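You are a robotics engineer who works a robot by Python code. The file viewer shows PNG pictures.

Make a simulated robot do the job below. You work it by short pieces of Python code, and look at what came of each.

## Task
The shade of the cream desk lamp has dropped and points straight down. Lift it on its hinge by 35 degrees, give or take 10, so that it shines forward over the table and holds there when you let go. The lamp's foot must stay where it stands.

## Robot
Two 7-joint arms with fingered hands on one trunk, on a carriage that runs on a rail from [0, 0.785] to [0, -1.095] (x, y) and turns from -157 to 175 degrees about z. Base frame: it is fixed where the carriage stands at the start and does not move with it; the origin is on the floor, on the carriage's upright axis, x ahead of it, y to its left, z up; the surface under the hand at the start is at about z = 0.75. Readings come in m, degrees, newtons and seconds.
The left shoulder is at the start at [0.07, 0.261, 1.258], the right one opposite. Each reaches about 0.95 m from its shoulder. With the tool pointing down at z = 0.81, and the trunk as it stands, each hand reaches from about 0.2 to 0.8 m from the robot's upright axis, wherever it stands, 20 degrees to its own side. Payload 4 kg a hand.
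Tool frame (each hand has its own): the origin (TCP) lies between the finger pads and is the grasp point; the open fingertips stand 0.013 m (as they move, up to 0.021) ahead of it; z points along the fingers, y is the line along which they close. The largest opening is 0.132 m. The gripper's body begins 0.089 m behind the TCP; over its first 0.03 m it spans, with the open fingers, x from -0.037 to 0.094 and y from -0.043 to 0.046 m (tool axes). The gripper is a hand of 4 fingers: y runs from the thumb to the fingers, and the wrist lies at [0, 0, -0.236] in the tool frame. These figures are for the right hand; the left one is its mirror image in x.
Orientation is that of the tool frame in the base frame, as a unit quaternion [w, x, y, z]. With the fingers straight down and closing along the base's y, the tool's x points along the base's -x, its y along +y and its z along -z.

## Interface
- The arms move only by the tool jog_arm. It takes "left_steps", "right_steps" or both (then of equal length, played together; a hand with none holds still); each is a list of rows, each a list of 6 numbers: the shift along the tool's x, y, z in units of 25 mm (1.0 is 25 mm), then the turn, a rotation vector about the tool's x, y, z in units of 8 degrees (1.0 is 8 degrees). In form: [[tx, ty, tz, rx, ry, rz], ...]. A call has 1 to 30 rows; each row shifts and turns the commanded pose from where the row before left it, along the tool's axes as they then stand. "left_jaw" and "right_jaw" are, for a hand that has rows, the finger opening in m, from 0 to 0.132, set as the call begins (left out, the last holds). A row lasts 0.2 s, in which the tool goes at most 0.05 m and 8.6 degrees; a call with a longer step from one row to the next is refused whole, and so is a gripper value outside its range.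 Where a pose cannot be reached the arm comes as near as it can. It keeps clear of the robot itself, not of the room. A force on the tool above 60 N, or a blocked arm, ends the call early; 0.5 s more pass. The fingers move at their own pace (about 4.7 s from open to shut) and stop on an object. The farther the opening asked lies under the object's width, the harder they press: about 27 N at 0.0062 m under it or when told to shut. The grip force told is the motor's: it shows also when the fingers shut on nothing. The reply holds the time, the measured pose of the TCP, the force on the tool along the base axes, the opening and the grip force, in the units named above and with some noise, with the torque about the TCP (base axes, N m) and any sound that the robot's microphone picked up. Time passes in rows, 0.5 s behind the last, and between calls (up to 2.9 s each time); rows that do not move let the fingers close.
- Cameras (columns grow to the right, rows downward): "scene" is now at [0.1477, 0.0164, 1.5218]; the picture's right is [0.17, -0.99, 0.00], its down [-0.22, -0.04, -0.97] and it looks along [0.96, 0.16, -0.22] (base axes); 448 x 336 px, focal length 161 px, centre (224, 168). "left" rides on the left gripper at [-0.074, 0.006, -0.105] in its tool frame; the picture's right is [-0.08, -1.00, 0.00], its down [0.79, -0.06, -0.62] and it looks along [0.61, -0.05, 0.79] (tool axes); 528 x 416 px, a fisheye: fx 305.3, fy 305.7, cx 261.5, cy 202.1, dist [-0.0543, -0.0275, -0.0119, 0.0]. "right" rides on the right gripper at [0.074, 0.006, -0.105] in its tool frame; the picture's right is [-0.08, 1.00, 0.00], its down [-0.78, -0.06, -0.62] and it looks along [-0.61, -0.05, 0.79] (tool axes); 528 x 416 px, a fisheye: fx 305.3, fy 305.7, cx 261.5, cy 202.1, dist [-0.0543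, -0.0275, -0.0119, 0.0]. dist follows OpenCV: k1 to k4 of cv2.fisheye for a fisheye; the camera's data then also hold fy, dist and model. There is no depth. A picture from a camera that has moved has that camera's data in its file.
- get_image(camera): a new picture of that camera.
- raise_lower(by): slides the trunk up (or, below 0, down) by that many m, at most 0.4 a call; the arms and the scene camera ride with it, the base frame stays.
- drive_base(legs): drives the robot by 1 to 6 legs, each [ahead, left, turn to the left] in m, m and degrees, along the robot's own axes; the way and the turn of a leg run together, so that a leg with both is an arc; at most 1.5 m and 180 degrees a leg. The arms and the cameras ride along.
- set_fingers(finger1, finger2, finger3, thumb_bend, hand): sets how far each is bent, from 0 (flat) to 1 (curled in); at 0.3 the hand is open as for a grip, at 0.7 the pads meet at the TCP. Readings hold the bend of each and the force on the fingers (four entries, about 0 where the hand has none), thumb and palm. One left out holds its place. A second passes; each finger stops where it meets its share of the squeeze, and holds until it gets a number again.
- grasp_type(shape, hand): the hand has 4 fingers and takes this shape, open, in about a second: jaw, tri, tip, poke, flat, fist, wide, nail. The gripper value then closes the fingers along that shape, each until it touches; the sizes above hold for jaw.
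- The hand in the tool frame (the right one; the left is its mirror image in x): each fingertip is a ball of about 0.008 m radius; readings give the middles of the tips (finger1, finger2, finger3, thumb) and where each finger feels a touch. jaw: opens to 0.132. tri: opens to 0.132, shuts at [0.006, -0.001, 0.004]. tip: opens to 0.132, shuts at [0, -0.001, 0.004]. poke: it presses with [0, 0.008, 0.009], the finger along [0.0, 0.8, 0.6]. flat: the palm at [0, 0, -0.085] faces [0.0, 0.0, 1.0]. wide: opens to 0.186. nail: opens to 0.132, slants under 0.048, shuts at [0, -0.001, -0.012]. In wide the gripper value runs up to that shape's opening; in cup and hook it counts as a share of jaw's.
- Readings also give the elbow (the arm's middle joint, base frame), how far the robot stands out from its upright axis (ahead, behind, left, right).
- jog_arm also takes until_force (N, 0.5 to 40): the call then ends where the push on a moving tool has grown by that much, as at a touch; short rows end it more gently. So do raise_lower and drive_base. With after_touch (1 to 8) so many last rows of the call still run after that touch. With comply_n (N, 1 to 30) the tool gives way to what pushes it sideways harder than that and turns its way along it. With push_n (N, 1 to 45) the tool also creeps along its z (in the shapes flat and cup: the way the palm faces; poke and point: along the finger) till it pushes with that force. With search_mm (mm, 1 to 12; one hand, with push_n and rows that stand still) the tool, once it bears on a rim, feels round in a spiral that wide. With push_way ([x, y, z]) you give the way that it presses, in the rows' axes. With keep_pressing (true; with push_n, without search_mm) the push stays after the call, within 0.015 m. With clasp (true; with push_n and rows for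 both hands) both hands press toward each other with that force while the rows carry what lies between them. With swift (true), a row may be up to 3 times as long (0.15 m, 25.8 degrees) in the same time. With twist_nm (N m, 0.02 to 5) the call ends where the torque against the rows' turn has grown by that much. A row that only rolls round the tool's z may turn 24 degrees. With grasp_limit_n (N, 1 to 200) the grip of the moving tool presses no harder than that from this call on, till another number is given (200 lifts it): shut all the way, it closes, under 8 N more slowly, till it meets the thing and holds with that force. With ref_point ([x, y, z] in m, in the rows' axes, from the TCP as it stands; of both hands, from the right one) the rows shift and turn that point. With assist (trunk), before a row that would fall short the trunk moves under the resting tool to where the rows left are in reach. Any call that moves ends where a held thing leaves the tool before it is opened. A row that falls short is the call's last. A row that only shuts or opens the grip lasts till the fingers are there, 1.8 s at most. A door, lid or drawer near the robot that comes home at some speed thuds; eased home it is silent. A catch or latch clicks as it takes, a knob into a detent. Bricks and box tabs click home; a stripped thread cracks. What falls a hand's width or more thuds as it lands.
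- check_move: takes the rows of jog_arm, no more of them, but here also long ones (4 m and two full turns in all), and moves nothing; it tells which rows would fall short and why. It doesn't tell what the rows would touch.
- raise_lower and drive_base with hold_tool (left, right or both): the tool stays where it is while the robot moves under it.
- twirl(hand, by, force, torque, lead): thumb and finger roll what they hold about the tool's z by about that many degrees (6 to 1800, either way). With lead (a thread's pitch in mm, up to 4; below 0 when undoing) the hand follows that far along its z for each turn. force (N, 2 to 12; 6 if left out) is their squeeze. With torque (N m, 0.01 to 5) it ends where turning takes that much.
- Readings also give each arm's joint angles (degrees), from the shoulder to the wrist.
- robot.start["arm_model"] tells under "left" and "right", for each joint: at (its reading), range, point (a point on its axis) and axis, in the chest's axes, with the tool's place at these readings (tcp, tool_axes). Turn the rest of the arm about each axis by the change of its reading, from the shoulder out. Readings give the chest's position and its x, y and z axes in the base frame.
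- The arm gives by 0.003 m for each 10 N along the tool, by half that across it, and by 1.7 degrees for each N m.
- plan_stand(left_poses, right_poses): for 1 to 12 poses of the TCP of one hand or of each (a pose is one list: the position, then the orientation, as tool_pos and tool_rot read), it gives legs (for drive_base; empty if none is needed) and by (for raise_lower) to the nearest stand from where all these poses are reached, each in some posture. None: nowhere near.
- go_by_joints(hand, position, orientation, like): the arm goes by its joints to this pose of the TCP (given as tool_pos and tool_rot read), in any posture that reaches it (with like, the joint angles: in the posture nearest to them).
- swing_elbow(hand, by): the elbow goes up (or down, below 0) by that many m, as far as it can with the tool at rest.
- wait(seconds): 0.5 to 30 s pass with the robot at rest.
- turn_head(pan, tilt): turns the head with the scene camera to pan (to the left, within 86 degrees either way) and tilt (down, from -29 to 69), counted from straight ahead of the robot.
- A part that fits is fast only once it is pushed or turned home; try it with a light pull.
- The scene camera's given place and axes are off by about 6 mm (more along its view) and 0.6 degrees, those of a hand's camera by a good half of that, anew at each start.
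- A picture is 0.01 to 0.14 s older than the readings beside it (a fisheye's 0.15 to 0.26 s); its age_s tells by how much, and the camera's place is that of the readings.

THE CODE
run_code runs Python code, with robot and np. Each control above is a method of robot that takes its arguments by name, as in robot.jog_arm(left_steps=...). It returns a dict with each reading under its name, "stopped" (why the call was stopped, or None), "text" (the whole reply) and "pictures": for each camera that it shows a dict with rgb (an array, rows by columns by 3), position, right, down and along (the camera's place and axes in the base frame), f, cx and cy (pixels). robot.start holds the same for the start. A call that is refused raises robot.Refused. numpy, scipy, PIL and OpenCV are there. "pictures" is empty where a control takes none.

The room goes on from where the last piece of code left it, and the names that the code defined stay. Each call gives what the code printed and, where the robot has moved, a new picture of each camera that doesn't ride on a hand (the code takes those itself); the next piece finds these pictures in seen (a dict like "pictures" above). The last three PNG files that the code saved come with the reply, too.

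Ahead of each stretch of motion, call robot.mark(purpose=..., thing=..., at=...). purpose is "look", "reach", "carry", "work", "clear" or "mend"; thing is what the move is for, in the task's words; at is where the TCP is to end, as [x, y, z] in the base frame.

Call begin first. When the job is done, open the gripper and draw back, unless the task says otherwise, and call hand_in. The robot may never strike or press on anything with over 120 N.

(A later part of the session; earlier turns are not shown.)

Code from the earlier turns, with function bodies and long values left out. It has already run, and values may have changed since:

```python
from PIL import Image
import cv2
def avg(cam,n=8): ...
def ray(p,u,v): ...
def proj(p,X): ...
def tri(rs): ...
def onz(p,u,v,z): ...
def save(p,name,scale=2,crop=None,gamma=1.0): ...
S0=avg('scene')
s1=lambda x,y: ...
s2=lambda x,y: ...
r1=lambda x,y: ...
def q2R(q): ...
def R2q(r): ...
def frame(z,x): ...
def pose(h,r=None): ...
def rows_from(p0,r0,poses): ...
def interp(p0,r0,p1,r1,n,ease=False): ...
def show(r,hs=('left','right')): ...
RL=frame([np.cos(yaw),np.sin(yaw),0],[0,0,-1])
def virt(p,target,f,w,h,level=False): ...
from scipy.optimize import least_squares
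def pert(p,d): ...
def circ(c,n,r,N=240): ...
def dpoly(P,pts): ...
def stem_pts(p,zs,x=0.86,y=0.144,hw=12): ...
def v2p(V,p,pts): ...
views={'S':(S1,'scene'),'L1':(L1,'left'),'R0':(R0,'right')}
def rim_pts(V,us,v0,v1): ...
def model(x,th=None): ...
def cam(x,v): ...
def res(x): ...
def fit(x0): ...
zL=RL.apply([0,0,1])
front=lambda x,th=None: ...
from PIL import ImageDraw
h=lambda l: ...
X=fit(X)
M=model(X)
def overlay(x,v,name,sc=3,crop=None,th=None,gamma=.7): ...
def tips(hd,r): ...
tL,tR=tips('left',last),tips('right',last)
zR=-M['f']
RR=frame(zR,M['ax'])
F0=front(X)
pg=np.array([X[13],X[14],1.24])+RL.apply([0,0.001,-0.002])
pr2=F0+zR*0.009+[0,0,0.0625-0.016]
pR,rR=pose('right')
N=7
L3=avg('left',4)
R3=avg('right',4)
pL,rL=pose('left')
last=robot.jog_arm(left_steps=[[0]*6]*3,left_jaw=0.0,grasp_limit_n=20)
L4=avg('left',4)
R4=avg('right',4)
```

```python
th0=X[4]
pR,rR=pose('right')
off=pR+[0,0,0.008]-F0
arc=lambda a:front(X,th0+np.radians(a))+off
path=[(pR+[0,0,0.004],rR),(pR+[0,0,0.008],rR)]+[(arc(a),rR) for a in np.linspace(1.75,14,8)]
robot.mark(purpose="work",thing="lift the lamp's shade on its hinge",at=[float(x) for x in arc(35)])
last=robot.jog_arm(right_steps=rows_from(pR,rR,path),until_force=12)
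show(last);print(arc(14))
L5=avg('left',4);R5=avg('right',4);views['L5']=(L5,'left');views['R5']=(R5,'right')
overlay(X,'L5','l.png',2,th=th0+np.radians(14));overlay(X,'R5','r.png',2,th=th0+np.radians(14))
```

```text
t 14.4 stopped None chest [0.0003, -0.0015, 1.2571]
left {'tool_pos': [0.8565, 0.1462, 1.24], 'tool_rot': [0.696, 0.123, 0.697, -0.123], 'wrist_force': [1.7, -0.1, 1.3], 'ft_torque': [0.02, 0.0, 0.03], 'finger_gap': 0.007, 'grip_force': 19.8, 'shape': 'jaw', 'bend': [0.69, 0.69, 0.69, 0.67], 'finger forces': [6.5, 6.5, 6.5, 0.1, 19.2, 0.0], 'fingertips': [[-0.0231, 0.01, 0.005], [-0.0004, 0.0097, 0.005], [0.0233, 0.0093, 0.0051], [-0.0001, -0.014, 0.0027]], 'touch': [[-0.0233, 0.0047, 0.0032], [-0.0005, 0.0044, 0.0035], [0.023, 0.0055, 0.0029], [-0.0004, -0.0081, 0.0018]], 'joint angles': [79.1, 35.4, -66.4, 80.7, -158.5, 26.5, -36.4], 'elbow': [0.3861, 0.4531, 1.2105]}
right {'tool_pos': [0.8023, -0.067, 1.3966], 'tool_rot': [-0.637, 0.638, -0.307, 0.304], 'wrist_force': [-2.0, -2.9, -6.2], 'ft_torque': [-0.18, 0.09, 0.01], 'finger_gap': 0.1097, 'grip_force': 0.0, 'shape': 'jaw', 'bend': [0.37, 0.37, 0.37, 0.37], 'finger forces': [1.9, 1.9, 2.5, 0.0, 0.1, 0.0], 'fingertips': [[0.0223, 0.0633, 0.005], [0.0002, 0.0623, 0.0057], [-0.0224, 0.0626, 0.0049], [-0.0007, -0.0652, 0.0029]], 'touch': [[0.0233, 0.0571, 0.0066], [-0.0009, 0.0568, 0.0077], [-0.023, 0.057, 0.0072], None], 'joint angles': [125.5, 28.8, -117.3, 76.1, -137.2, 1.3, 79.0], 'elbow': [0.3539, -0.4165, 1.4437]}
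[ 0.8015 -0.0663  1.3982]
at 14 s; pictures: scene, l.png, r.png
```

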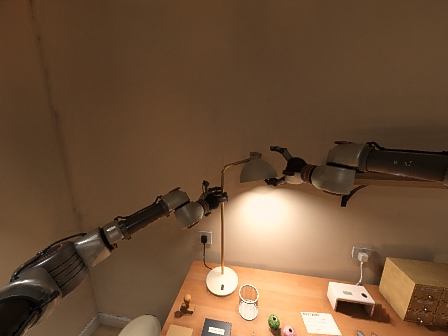

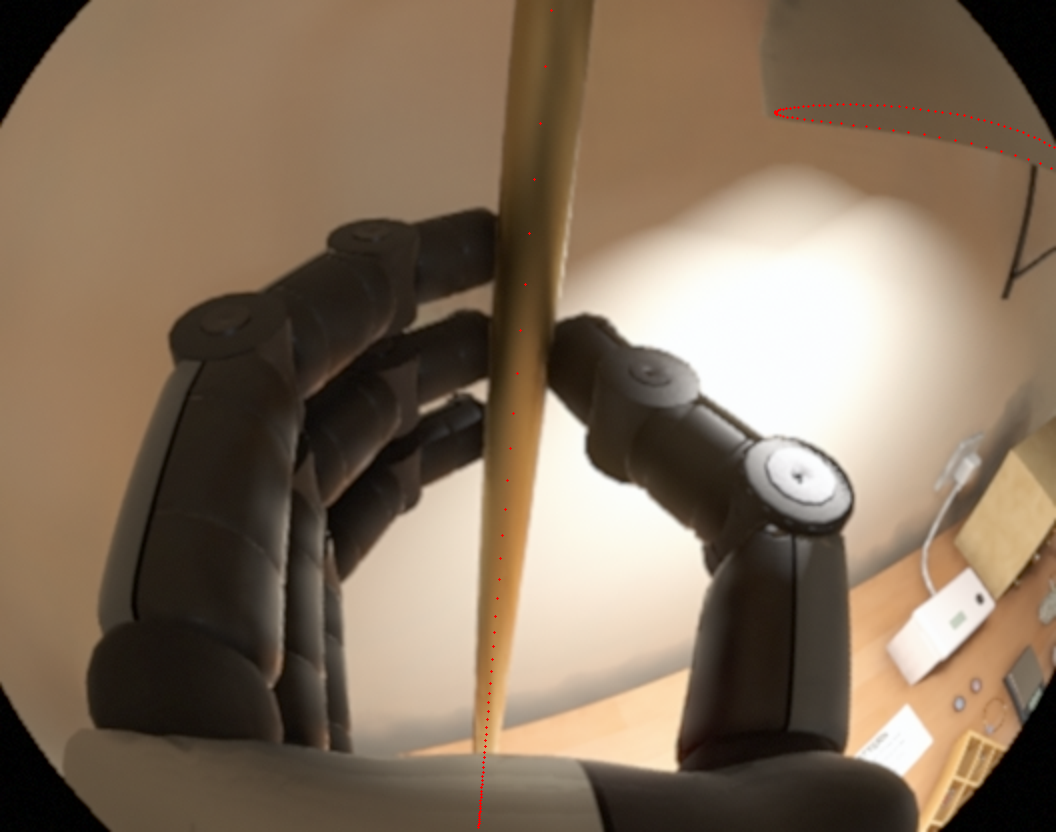

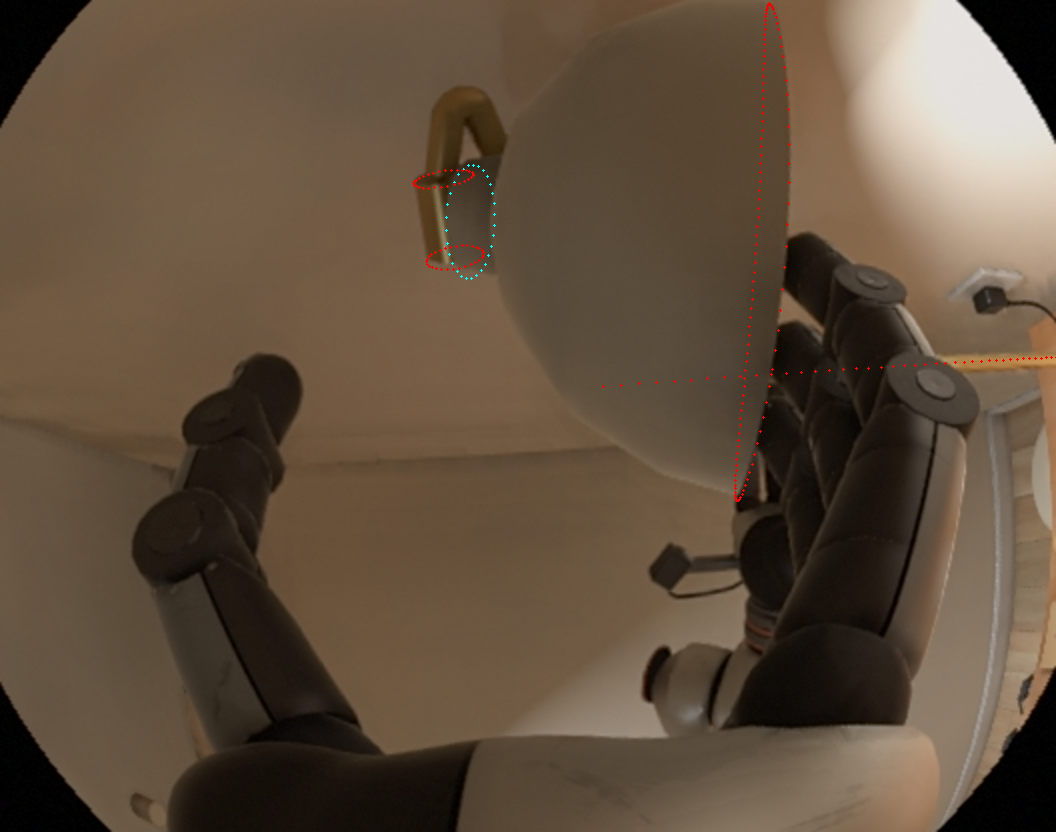

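```python
pc=arc(14);_,rR=pose('right')
tipo=rR.apply([0,0.0627,0.0052]);H=M['H']
m=model(X,th0+np.radians(13));b=pc+tipo-H;ub,nb,ab=b@m['u'],b@m['n'],b@m['ax'];print(ub,nb,ab)
def arc2(a,du):
    m=model(X,th0+np.radians(a));return H+m['u']*(ub+du)+m['n']*nb+m['ax']*ab-tipo
N=12
path=[(arc2(13+21.5*k/N,0.003*min(1,k/4)),rR) for k in range(1,N+1)]
robot.mark(purpose="work",thing="lift the lamp's shade on its hinge",at=[float(x) for x in path[-1][0]])
last=robot.jog_arm(right_steps=rows_from(pc,rR,path),until_force=10)
show(last);print(path[-1][0])
L6=avg('left',4);R6=avg('right',4);S6=avg('scene',4);views['L6']=(L6,'left');views['R6']=(R6,'right');views['S6']=(S6,'scene')
a=th0+np.radians(35)
overlay(X,'L6','l.png',2,th=a);overlay(X,'R6','r.png',2,th=a);overlay(X,'S6','s.png',6,(180,130,330,310),th=a)
```

```text
0.07310311563954022 0.1186774408357172 -0.0014865224458912951
t 17.2 stopped None chest [0.0003, -0.0012, 1.2571]
left {'tool_pos': [0.8564, 0.1461, 1.2399], 'tool_rot': [0.696, 0.121, 0.697, -0.122], 'wrist_force': [1.4, 0.1, 1.9], 'ft_torque': [-0.02, 0.02, 0.08], 'finger_gap': 0.007, 'grip_force': 19.7, 'shape': 'jaw', 'bend': [0.69, 0.69, 0.69, 0.67], 'finger forces': [6.6, 6.5, 6.5, 0.0, 19.5, 0.0], 'fingertips': [[-0.0231, 0.01, 0.005], [-0.0004, 0.0097, 0.005], [0.0233, 0.0093, 0.0051], [-0.0001, -0.014, 0.0027]], 'touch': [[-0.0229, 0.0053, 0.0027], [-0.0003, 0.0051, 0.0029], [0.0236, 0.0048, 0.003], [0.0, -0.0077, 0.0016]], 'joint angles': [79.1, 35.4, -66.3, 80.6, -158.5, 26.5, -36.4], 'elbow': [0.3861, 0.4531, 1.2105]}
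right {'tool_pos': [0.7814, -0.0837, 1.4453], 'tool_rot': [-0.637, 0.638, -0.307, 0.305], 'wrist_force': [-0.7, -2.5, -4.2], 'ft_torque': [-0.15, 0.1, -0.02], 'finger_gap': 0.1095, 'grip_force': 0.1, 'shape': 'jaw', 'bend': [0.37, 0.37, 0.37, 0.37], 'finger forces': [1.1, 1.5, 1.3, 0.0, 0.1, 0.0], 'fingertips': [[0.0223, 0.0633, 0.005], [-0.0005, 0.0627, 0.0063], [-0.0224, 0.0626, 0.0049], [-0.0005, -0.0637, 0.0028]], 'touch': [[0.0227, 0.0575, 0.0102], [0.001, 0.0583, 0.0097], [-0.0231, 0.0581, 0.01], None], 'joint angles': [136.2, 27.7, -127.2, 77.4, -132.4, -2.7, 83.6], 'elbow': [0.3205, -0.4135, 1.4909]}
[ 0.7803 -0.0835  1.4457]
at 17 s; pictures: scene, l.png, r.png, s.png
```

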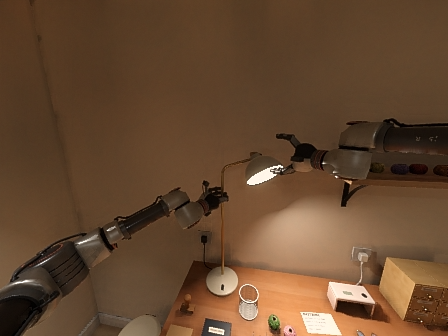

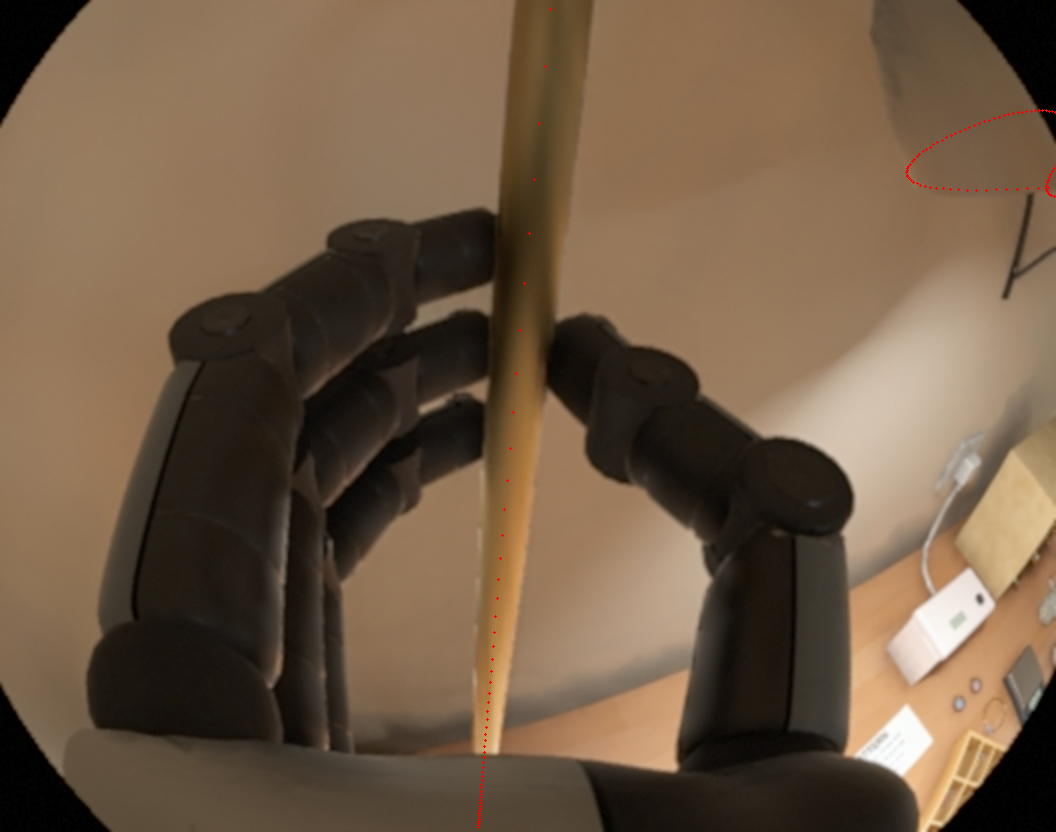

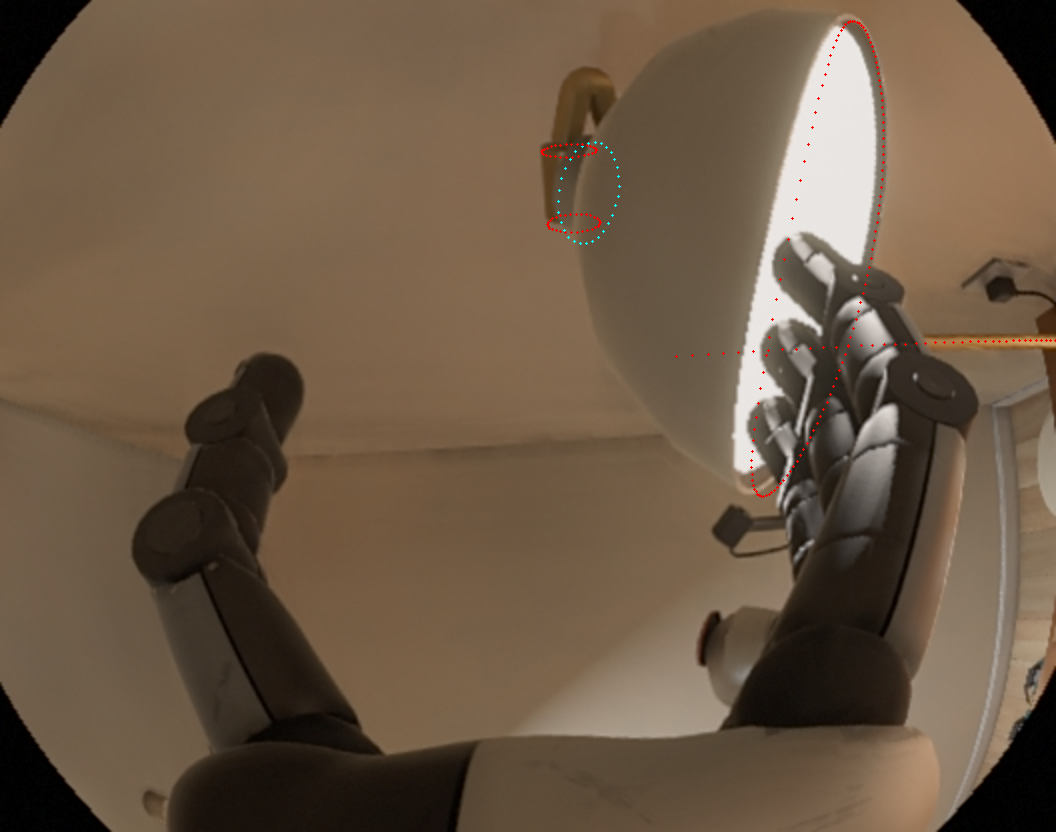

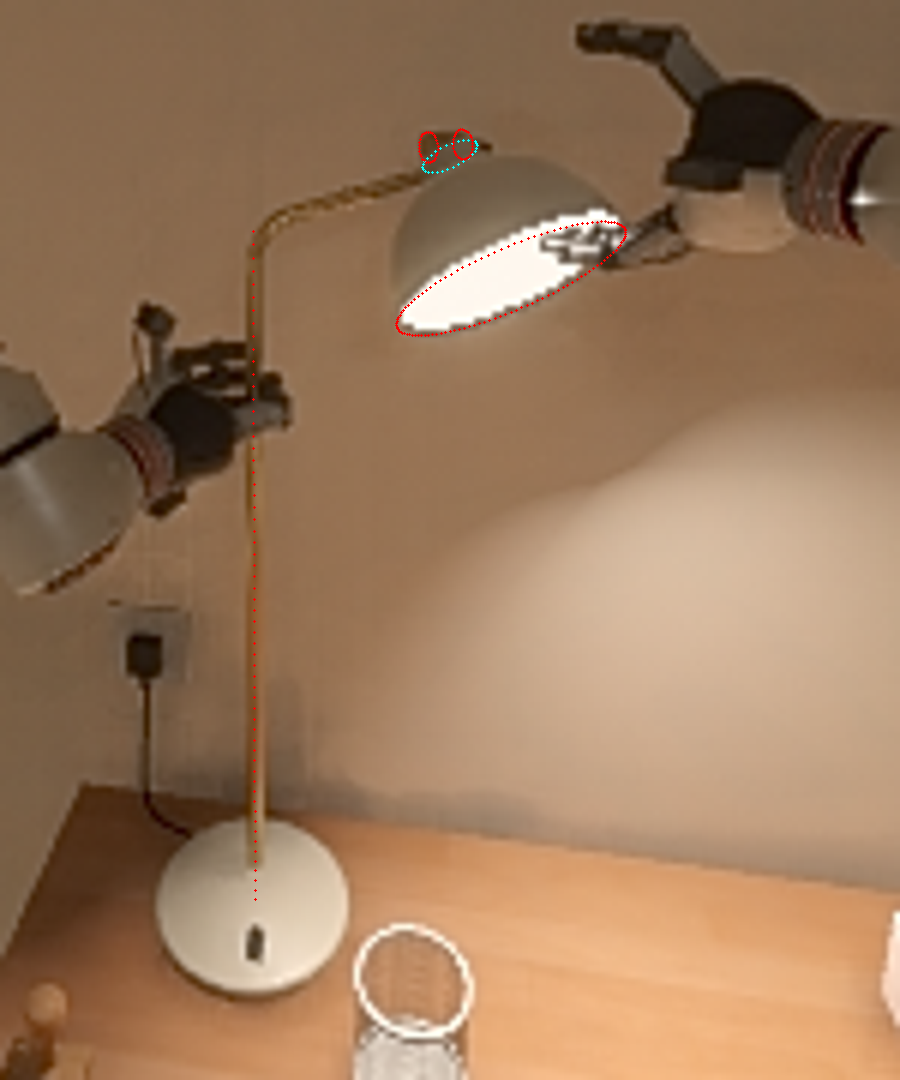

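```python
save(R6,'r.png',4,(330,0,470,260),1.0);save(L6,'l.png',8,(420,0,528,110),.6)
def bright_contour(p,box,thr=225):
    g=np.asarray(p['rgb'],np.float32).mean(-1)[box[1]:box[3],box[0]:box[2]];g=cv2.resize(g,None,fx=4,fy=4,interpolation=cv2.INTER_LINEAR)
    pts=cv2.findNonZero((g>thr).astype(np.uint8));hull=cv2.convexHull(pts)[:,0]
    return (hull+.5)/4+box[:2]-(.5 if p.get('model') else 0)
def fit_rim(data,th,fixR=True):
    m=model(X,th)
    def mk(y): 
        n=np.array([np.sin(y[3])*np.sin(y[4]),-np.sin(y[3])*np.cos(y[4]),-np.cos(y[3])]);return y[:3],n
    def rs(y):
        c,n=mk(y);return np.concatenate([dpoly(proj(cam(X,v),circ(c,n,X[6]-(y[5] if inner else 0))),pts) for v,pts,inner in data]+[[(y[5]-.004)/.003]])
    s=least_squares(rs,np.r_[m['C'],th,X[3],.004],loss='soft_l1',x_scale=.01);c,n=mk(s.x)
    print('centre',c,'tilt',np.degrees(s.x[3]),'lift',np.degrees(s.x[3]-th0),'axis yaw',np.degrees(s.x[4]),'apex',c-n*X[5],'wall',s.x[5],'rms',np.sqrt(np.mean(s.fun**2)));return s.x
cS=bright_contour(S6,(243,160,288,190),200);cR=bright_contour(R6,(360,5,445,240),190)
cR=np.array([p for p in cR if not(p[1]>130 and p[0]>378)])
y=fit_rim([('S6',cS,1),('R6',cR,1),('R6',h([(847,14),(872,40),(884,100),(886,160),(880,230),(732,470),(745,492)]),0),('L6',h([(908,172),(930,190),(980,194),(1030,192)]),0)],th0+np.radians(38))
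```

```text
centre [ 0.8292 -0.0418  1.3385] tilt 42.67765378282954 lift 36.873864566996 axis yaw -49.48472311572911 apex [0.8896 0.0098 1.4247] wall 0.002573794719659606 rms 1.553276639710829
at 17 s; pictures: r.png, l.png
```

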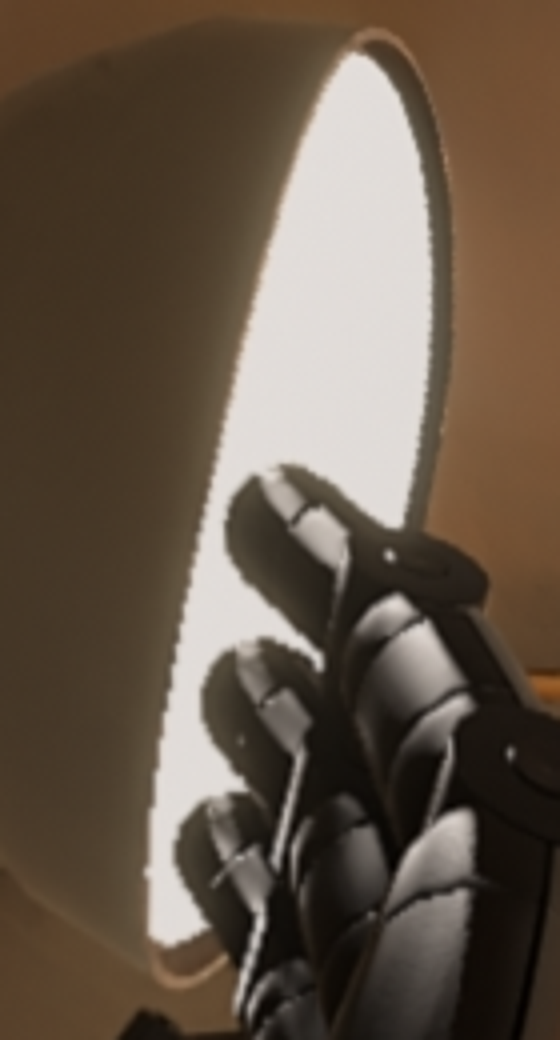

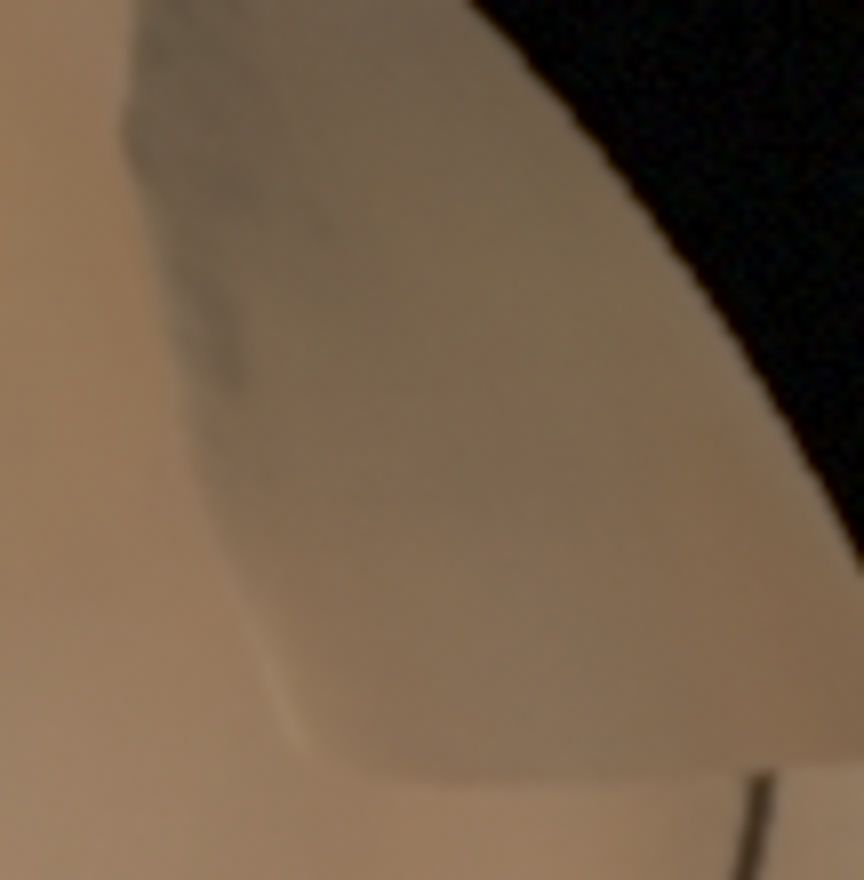

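```python
pc=path[-1][0];_,rR=pose('right');n=model(X,np.radians(42.7))['n']
pe=np.array([0.665,-0.14,1.415]);c1=pc+n*0.045
ts=np.array([.04,.1,.19,.3,.43,.57,.71,.83,.93,1.0])
pathb=[((1-t)**2*pc+2*t*(1-t)*c1+t*t*pe,rR) for t in ts]
robot.mark(purpose="clear",thing="the lamp's shade",at=[float(x) for x in pe])
last=robot.jog_arm(right_steps=rows_from(pc,rR,pathb))
show(last)
L7=avg('left',4);R7=avg('right',6);S7=avg('scene',6);views['L7']=(L7,'left');views['R7']=(R7,'right');views['S7']=(S7,'scene')
a=th0+np.radians(36)
overlay(X,'L7','l.png',2,th=a);overlay(X,'R7','r.png',2,th=a);overlay(X,'S7','s.png',6,(180,130,330,310),th=a)
```

```text
t 19.7 stopped None chest [0.0003, -0.001, 1.2573]
left {'tool_pos': [0.8564, 0.1462, 1.2399], 'tool_rot': [0.696, 0.121, 0.697, -0.122], 'wrist_force': [2.5, -0.5, 2.3], 'ft_torque': [0.03, -0.01, 0.03], 'finger_gap': 0.007, 'grip_force': 20.2, 'shape': 'jaw', 'bend': [0.69, 0.69, 0.69, 0.67], 'finger forces': [6.2, 6.3, 6.5, 0.1, 20.1, 0.0], 'fingertips': [[-0.0231, 0.01, 0.005], [-0.0004, 0.0097, 0.005], [0.0233, 0.0093, 0.0051], [-0.0001, -0.014, 0.0027]], 'touch': [[-0.0233, 0.0053, 0.0028], [-0.0009, 0.005, 0.0038], [0.0226, 0.0047, 0.0033], [-0.0002, -0.0083, 0.0016]], 'joint angles': [79.1, 35.3, -66.3, 80.6, -158.5, 26.5, -36.4], 'elbow': [0.3861, 0.4531, 1.2105]}
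right {'tool_pos': [0.6662, -0.14, 1.4131], 'tool_rot': [0.639, -0.636, 0.307, -0.306], 'wrist_force': [0.0, 0.1, 0.4], 'ft_torque': [0.02, 0.0, -0.02], 'finger_gap': 0.1091, 'grip_force': 0.0, 'shape': 'jaw', 'bend': [0.37, 0.37, 0.37, 0.38], 'finger forces': [0.1, 0.0, 0.0, 0.0, 0.0, 0.0], 'fingertips': [[0.0224, 0.062, 0.0064], [-0.0005, 0.0624, 0.0055], [-0.023, 0.063, 0.006], [-0.0005, -0.0637, 0.0028]], 'joint angles': [138.7, 50.1, -118.8, 105.6, -134.0, 10.2, 74.9], 'elbow': [0.2518, -0.5248, 1.445]}
at 20 s; pictures: scene, l.png, r.png, s.png
```

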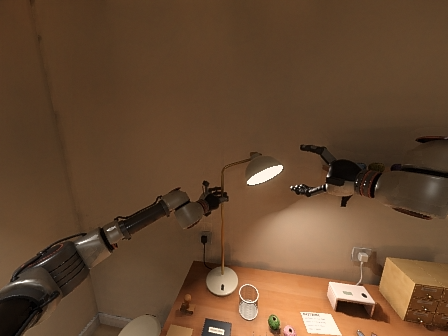

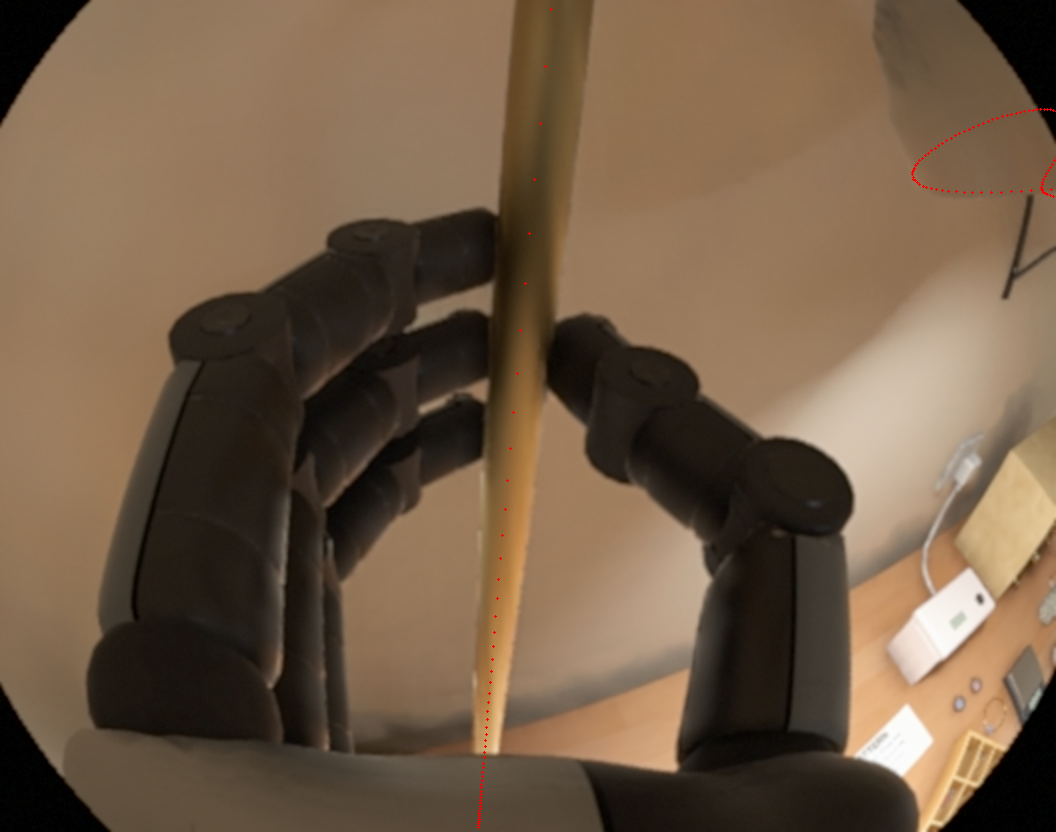

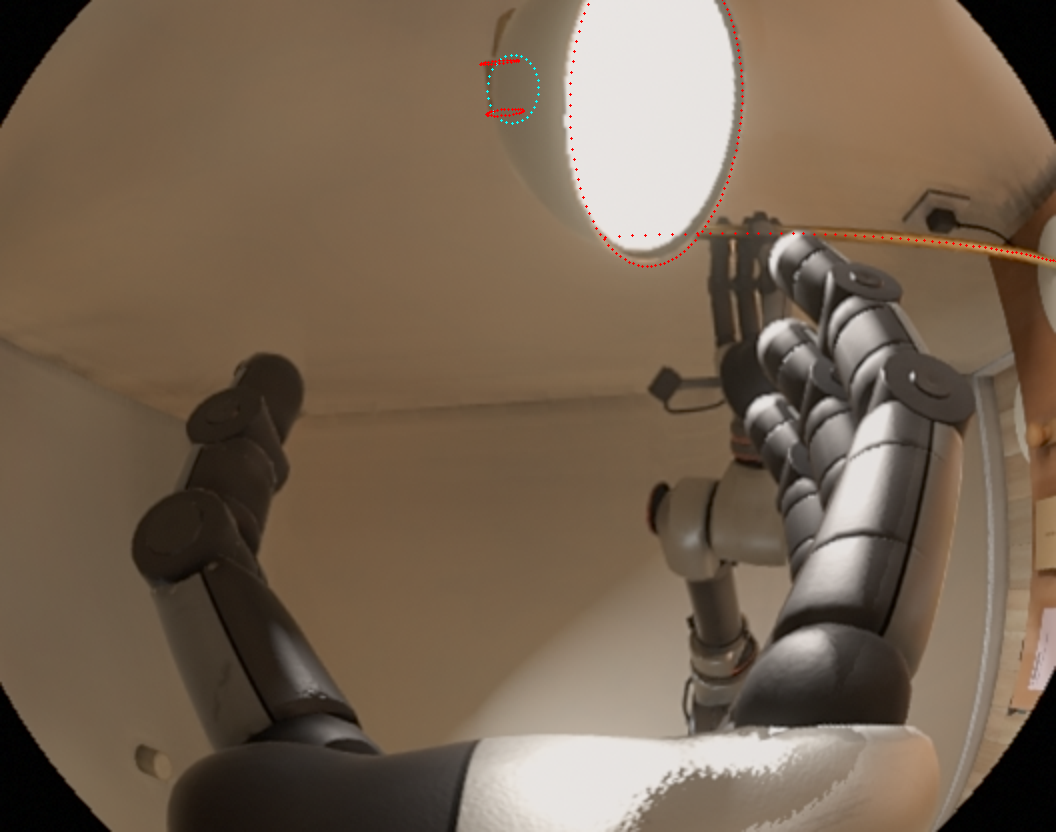

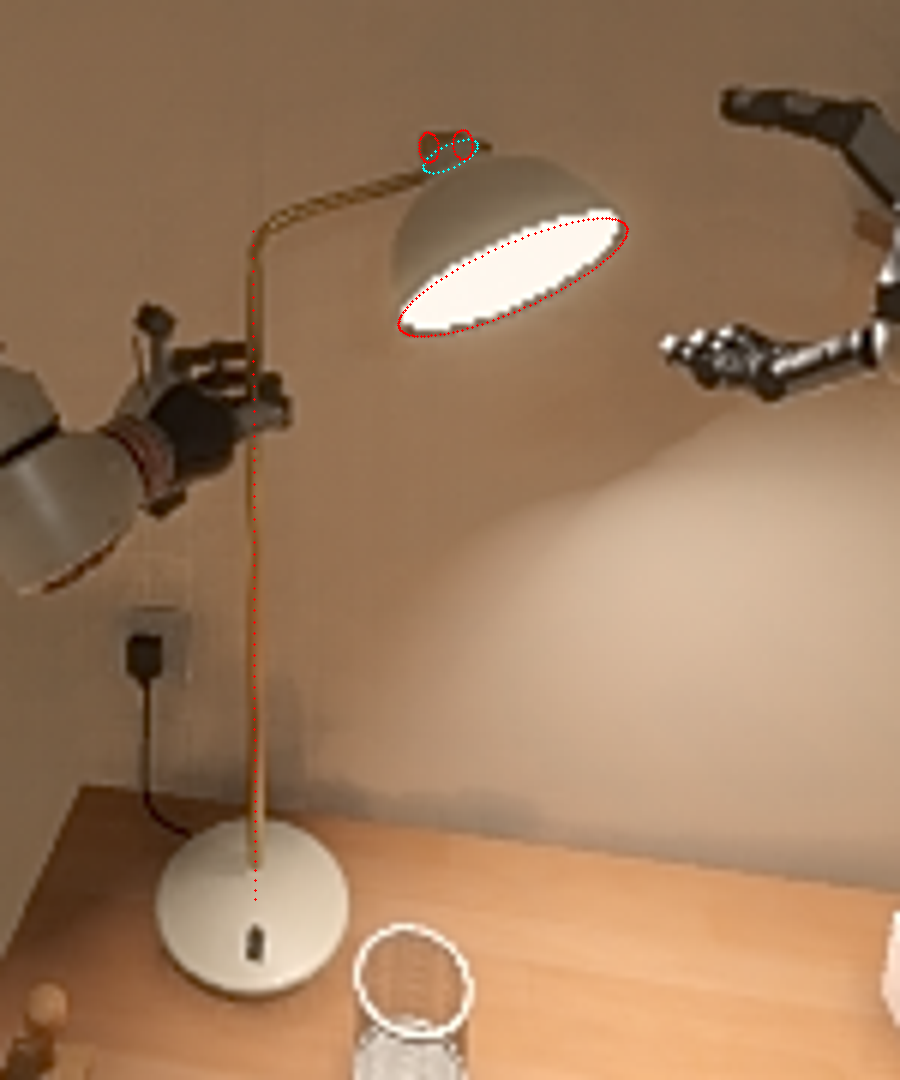

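```python
pL,rL=pose('left');pe=pL-zL*0.17+[0,0,0.06];c1=pL-zL*0.09
ts=np.array([.02,.07,.15,.27,.42,.57,.71,.83,.93,1.0])
pathc=[(pL,rL)]*2+[((1-t)**2*pL+2*t*(1-t)*c1+t*t*pe,rL) for t in ts]
rows=rows_from(pL,rL,pathc);rows[0]=[0]*6;rows[1]=[0]*6
robot.mark(purpose="clear",thing="the lamp's stem",at=[float(x) for x in pe])
last=robot.jog_arm(left_steps=rows,left_jaw=0.09)
show(last)
L8=avg('left',6);R8=avg('right',6);S8=avg('scene',8);views['L8']=(L8,'left');views['R8']=(R8,'right');views['S8']=(S8,'scene')
a=th0+np.radians(37)
overlay(X,'L8','l.png',2,th=a)
cS=bright_contour(S8,(243,160,288,190),200);cR=np.array([p for p in bright_contour(R8,(275,0,378,135),200) if p[1]>2])
y=fit_rim([('S8',cS,1),('R8',cR,1)],a)
A=save(S0,'/tmp/a.png',5,(165,140,295,336));B=save(S8,'/tmp/b.png',5,(165,140,295,336))
Image.fromarray(np.hstack([np.array(A),np.array(B)])).save('cmp.png')
```

```text
t 24.3 stopped None chest [0.0001, -0.0008, 1.2582]
left {'tool_pos': [0.6956, 0.2057, 1.2991], 'tool_rot': [0.696, 0.122, 0.697, -0.123], 'wrist_force': [0.8, -0.1, 0.2], 'ft_torque': [0.01, -0.01, -0.01], 'finger_gap': 0.0883, 'grip_force': 0.1, 'shape': 'jaw', 'bend': [0.43, 0.43, 0.43, 0.44], 'finger forces': [0.1, 0.0, 0.0, 0.0, 0.0, 0.0], 'fingertips': [[-0.0229, 0.0527, 0.0045], [0.0005, 0.0527, 0.0053], [0.0231, 0.0532, 0.0046], [0.0003, -0.0545, 0.0038]], 'joint angles': [78.2, 57.2, -58.8, 115.4, -150.4, 42.3, -33.6], 'elbow': [0.2936, 0.5608, 1.2291]}
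right {'tool_pos': [0.6661, -0.1399, 1.4132], 'tool_rot': [0.639, -0.636, 0.307, -0.306], 'wrist_force': [0.1, 0.2, 0.3], 'ft_torque': [-0.01, 0.02, -0.02], 'finger_gap': 0.1091, 'grip_force': 0.0, 'shape': 'jaw', 'bend': [0.37, 0.37, 0.37, 0.38], 'finger forces': [0.1, 0.0, 0.1, 0.0, 0.0, 0.0], 'fingertips': [[0.0224, 0.062, 0.0064], [-0.0005, 0.0624, 0.0055], [-0.023, 0.063, 0.006], [-0.0005, -0.0637, 0.0028]], 'joint angles': [138.8, 50.0, -119.1, 105.5, -133.8, 10.0, 74.9], 'elbow': [0.2518, -0.5248, 1.445]}
centre [ 0.8324 -0.0441  1.3407] tilt 43.252321563080045 lift 37.4485323472465 axis yaw -52.662871567074426 apex [0.8963 0.0047 1.4261] wall 0.0057145628505053826 rms 0.2795600544878546
at 24 s; pictures: scene, a.png, b.png, cmp.png
```

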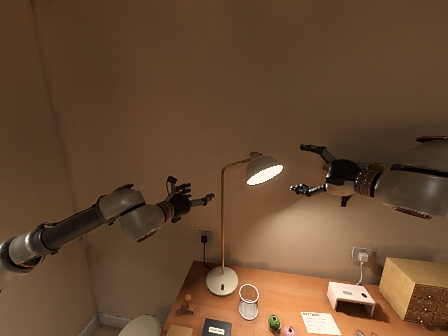

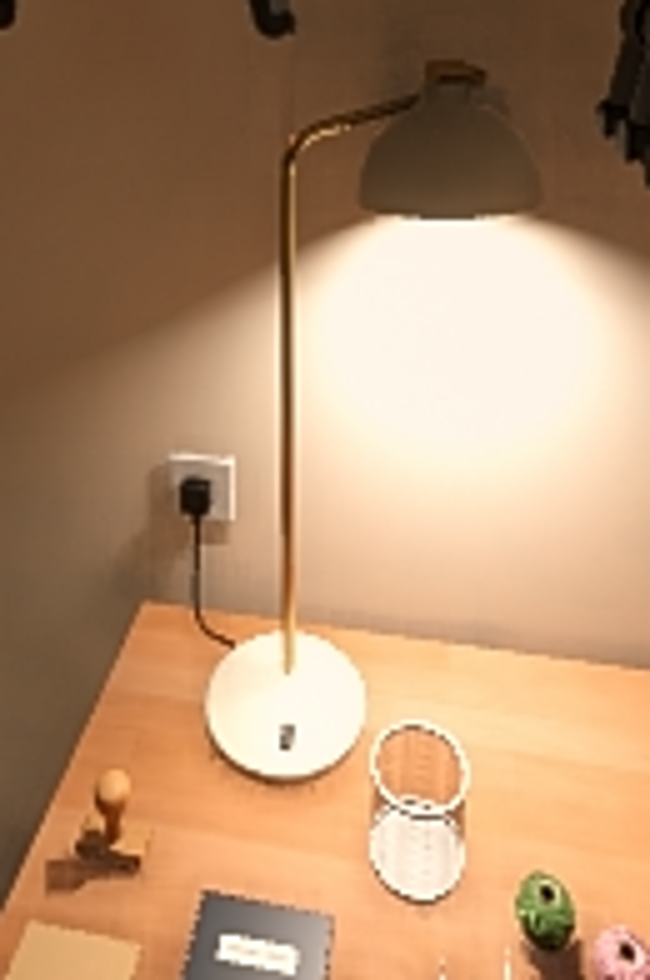

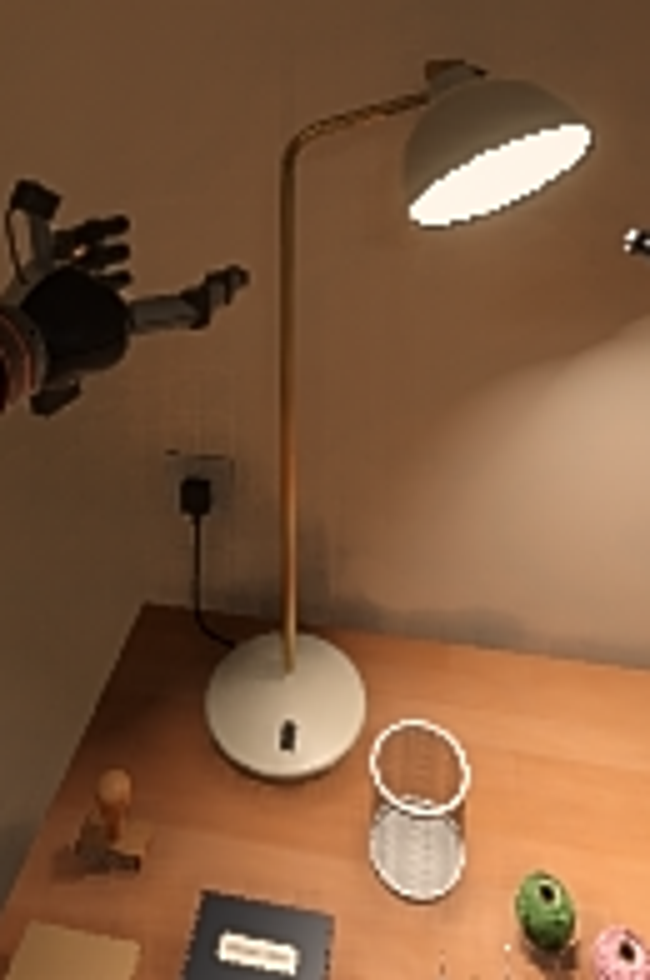

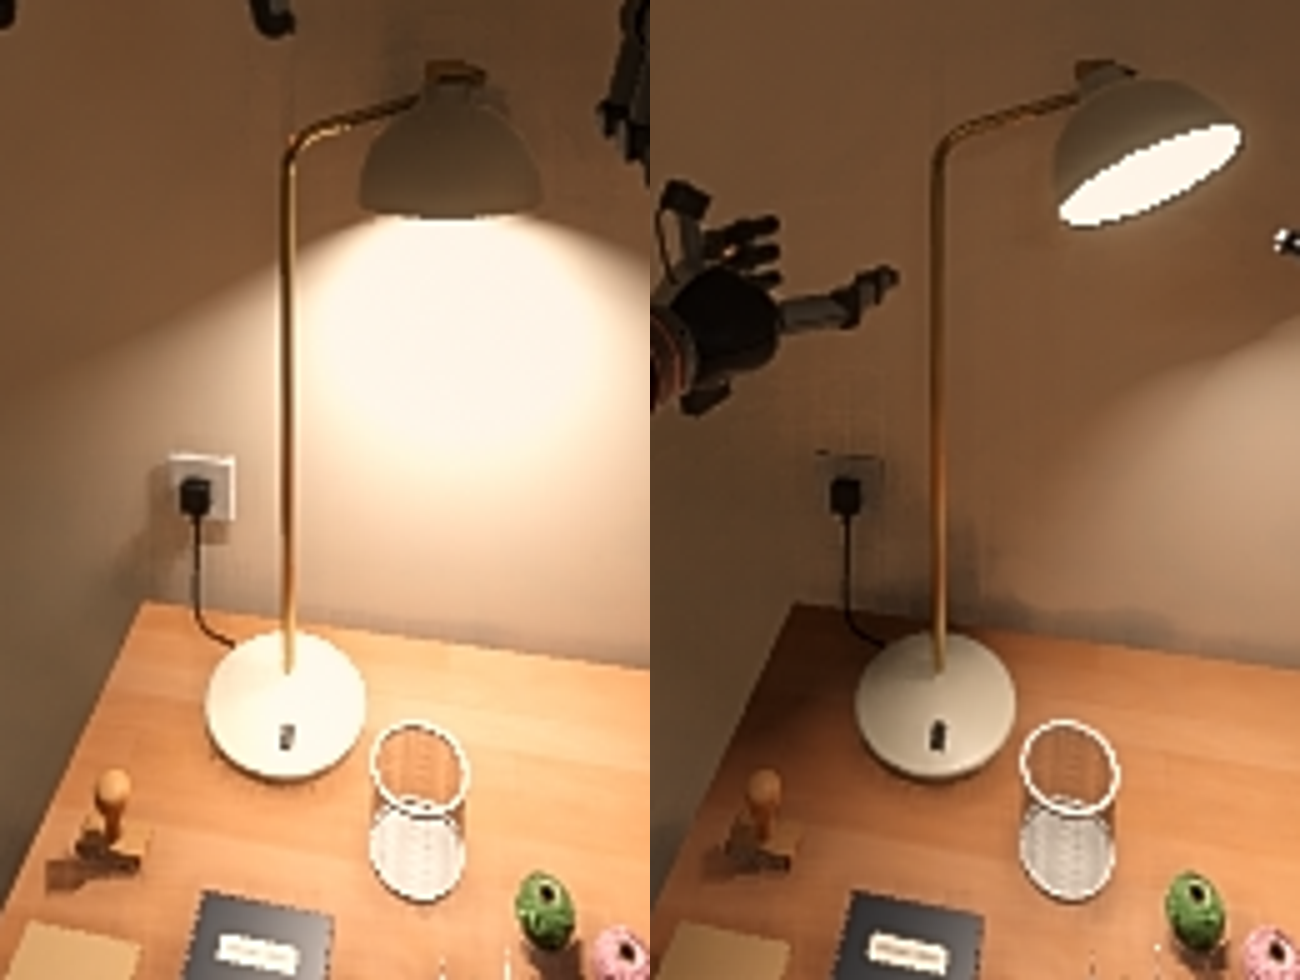

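Request:
hand_in()

```text
Handed in.
```

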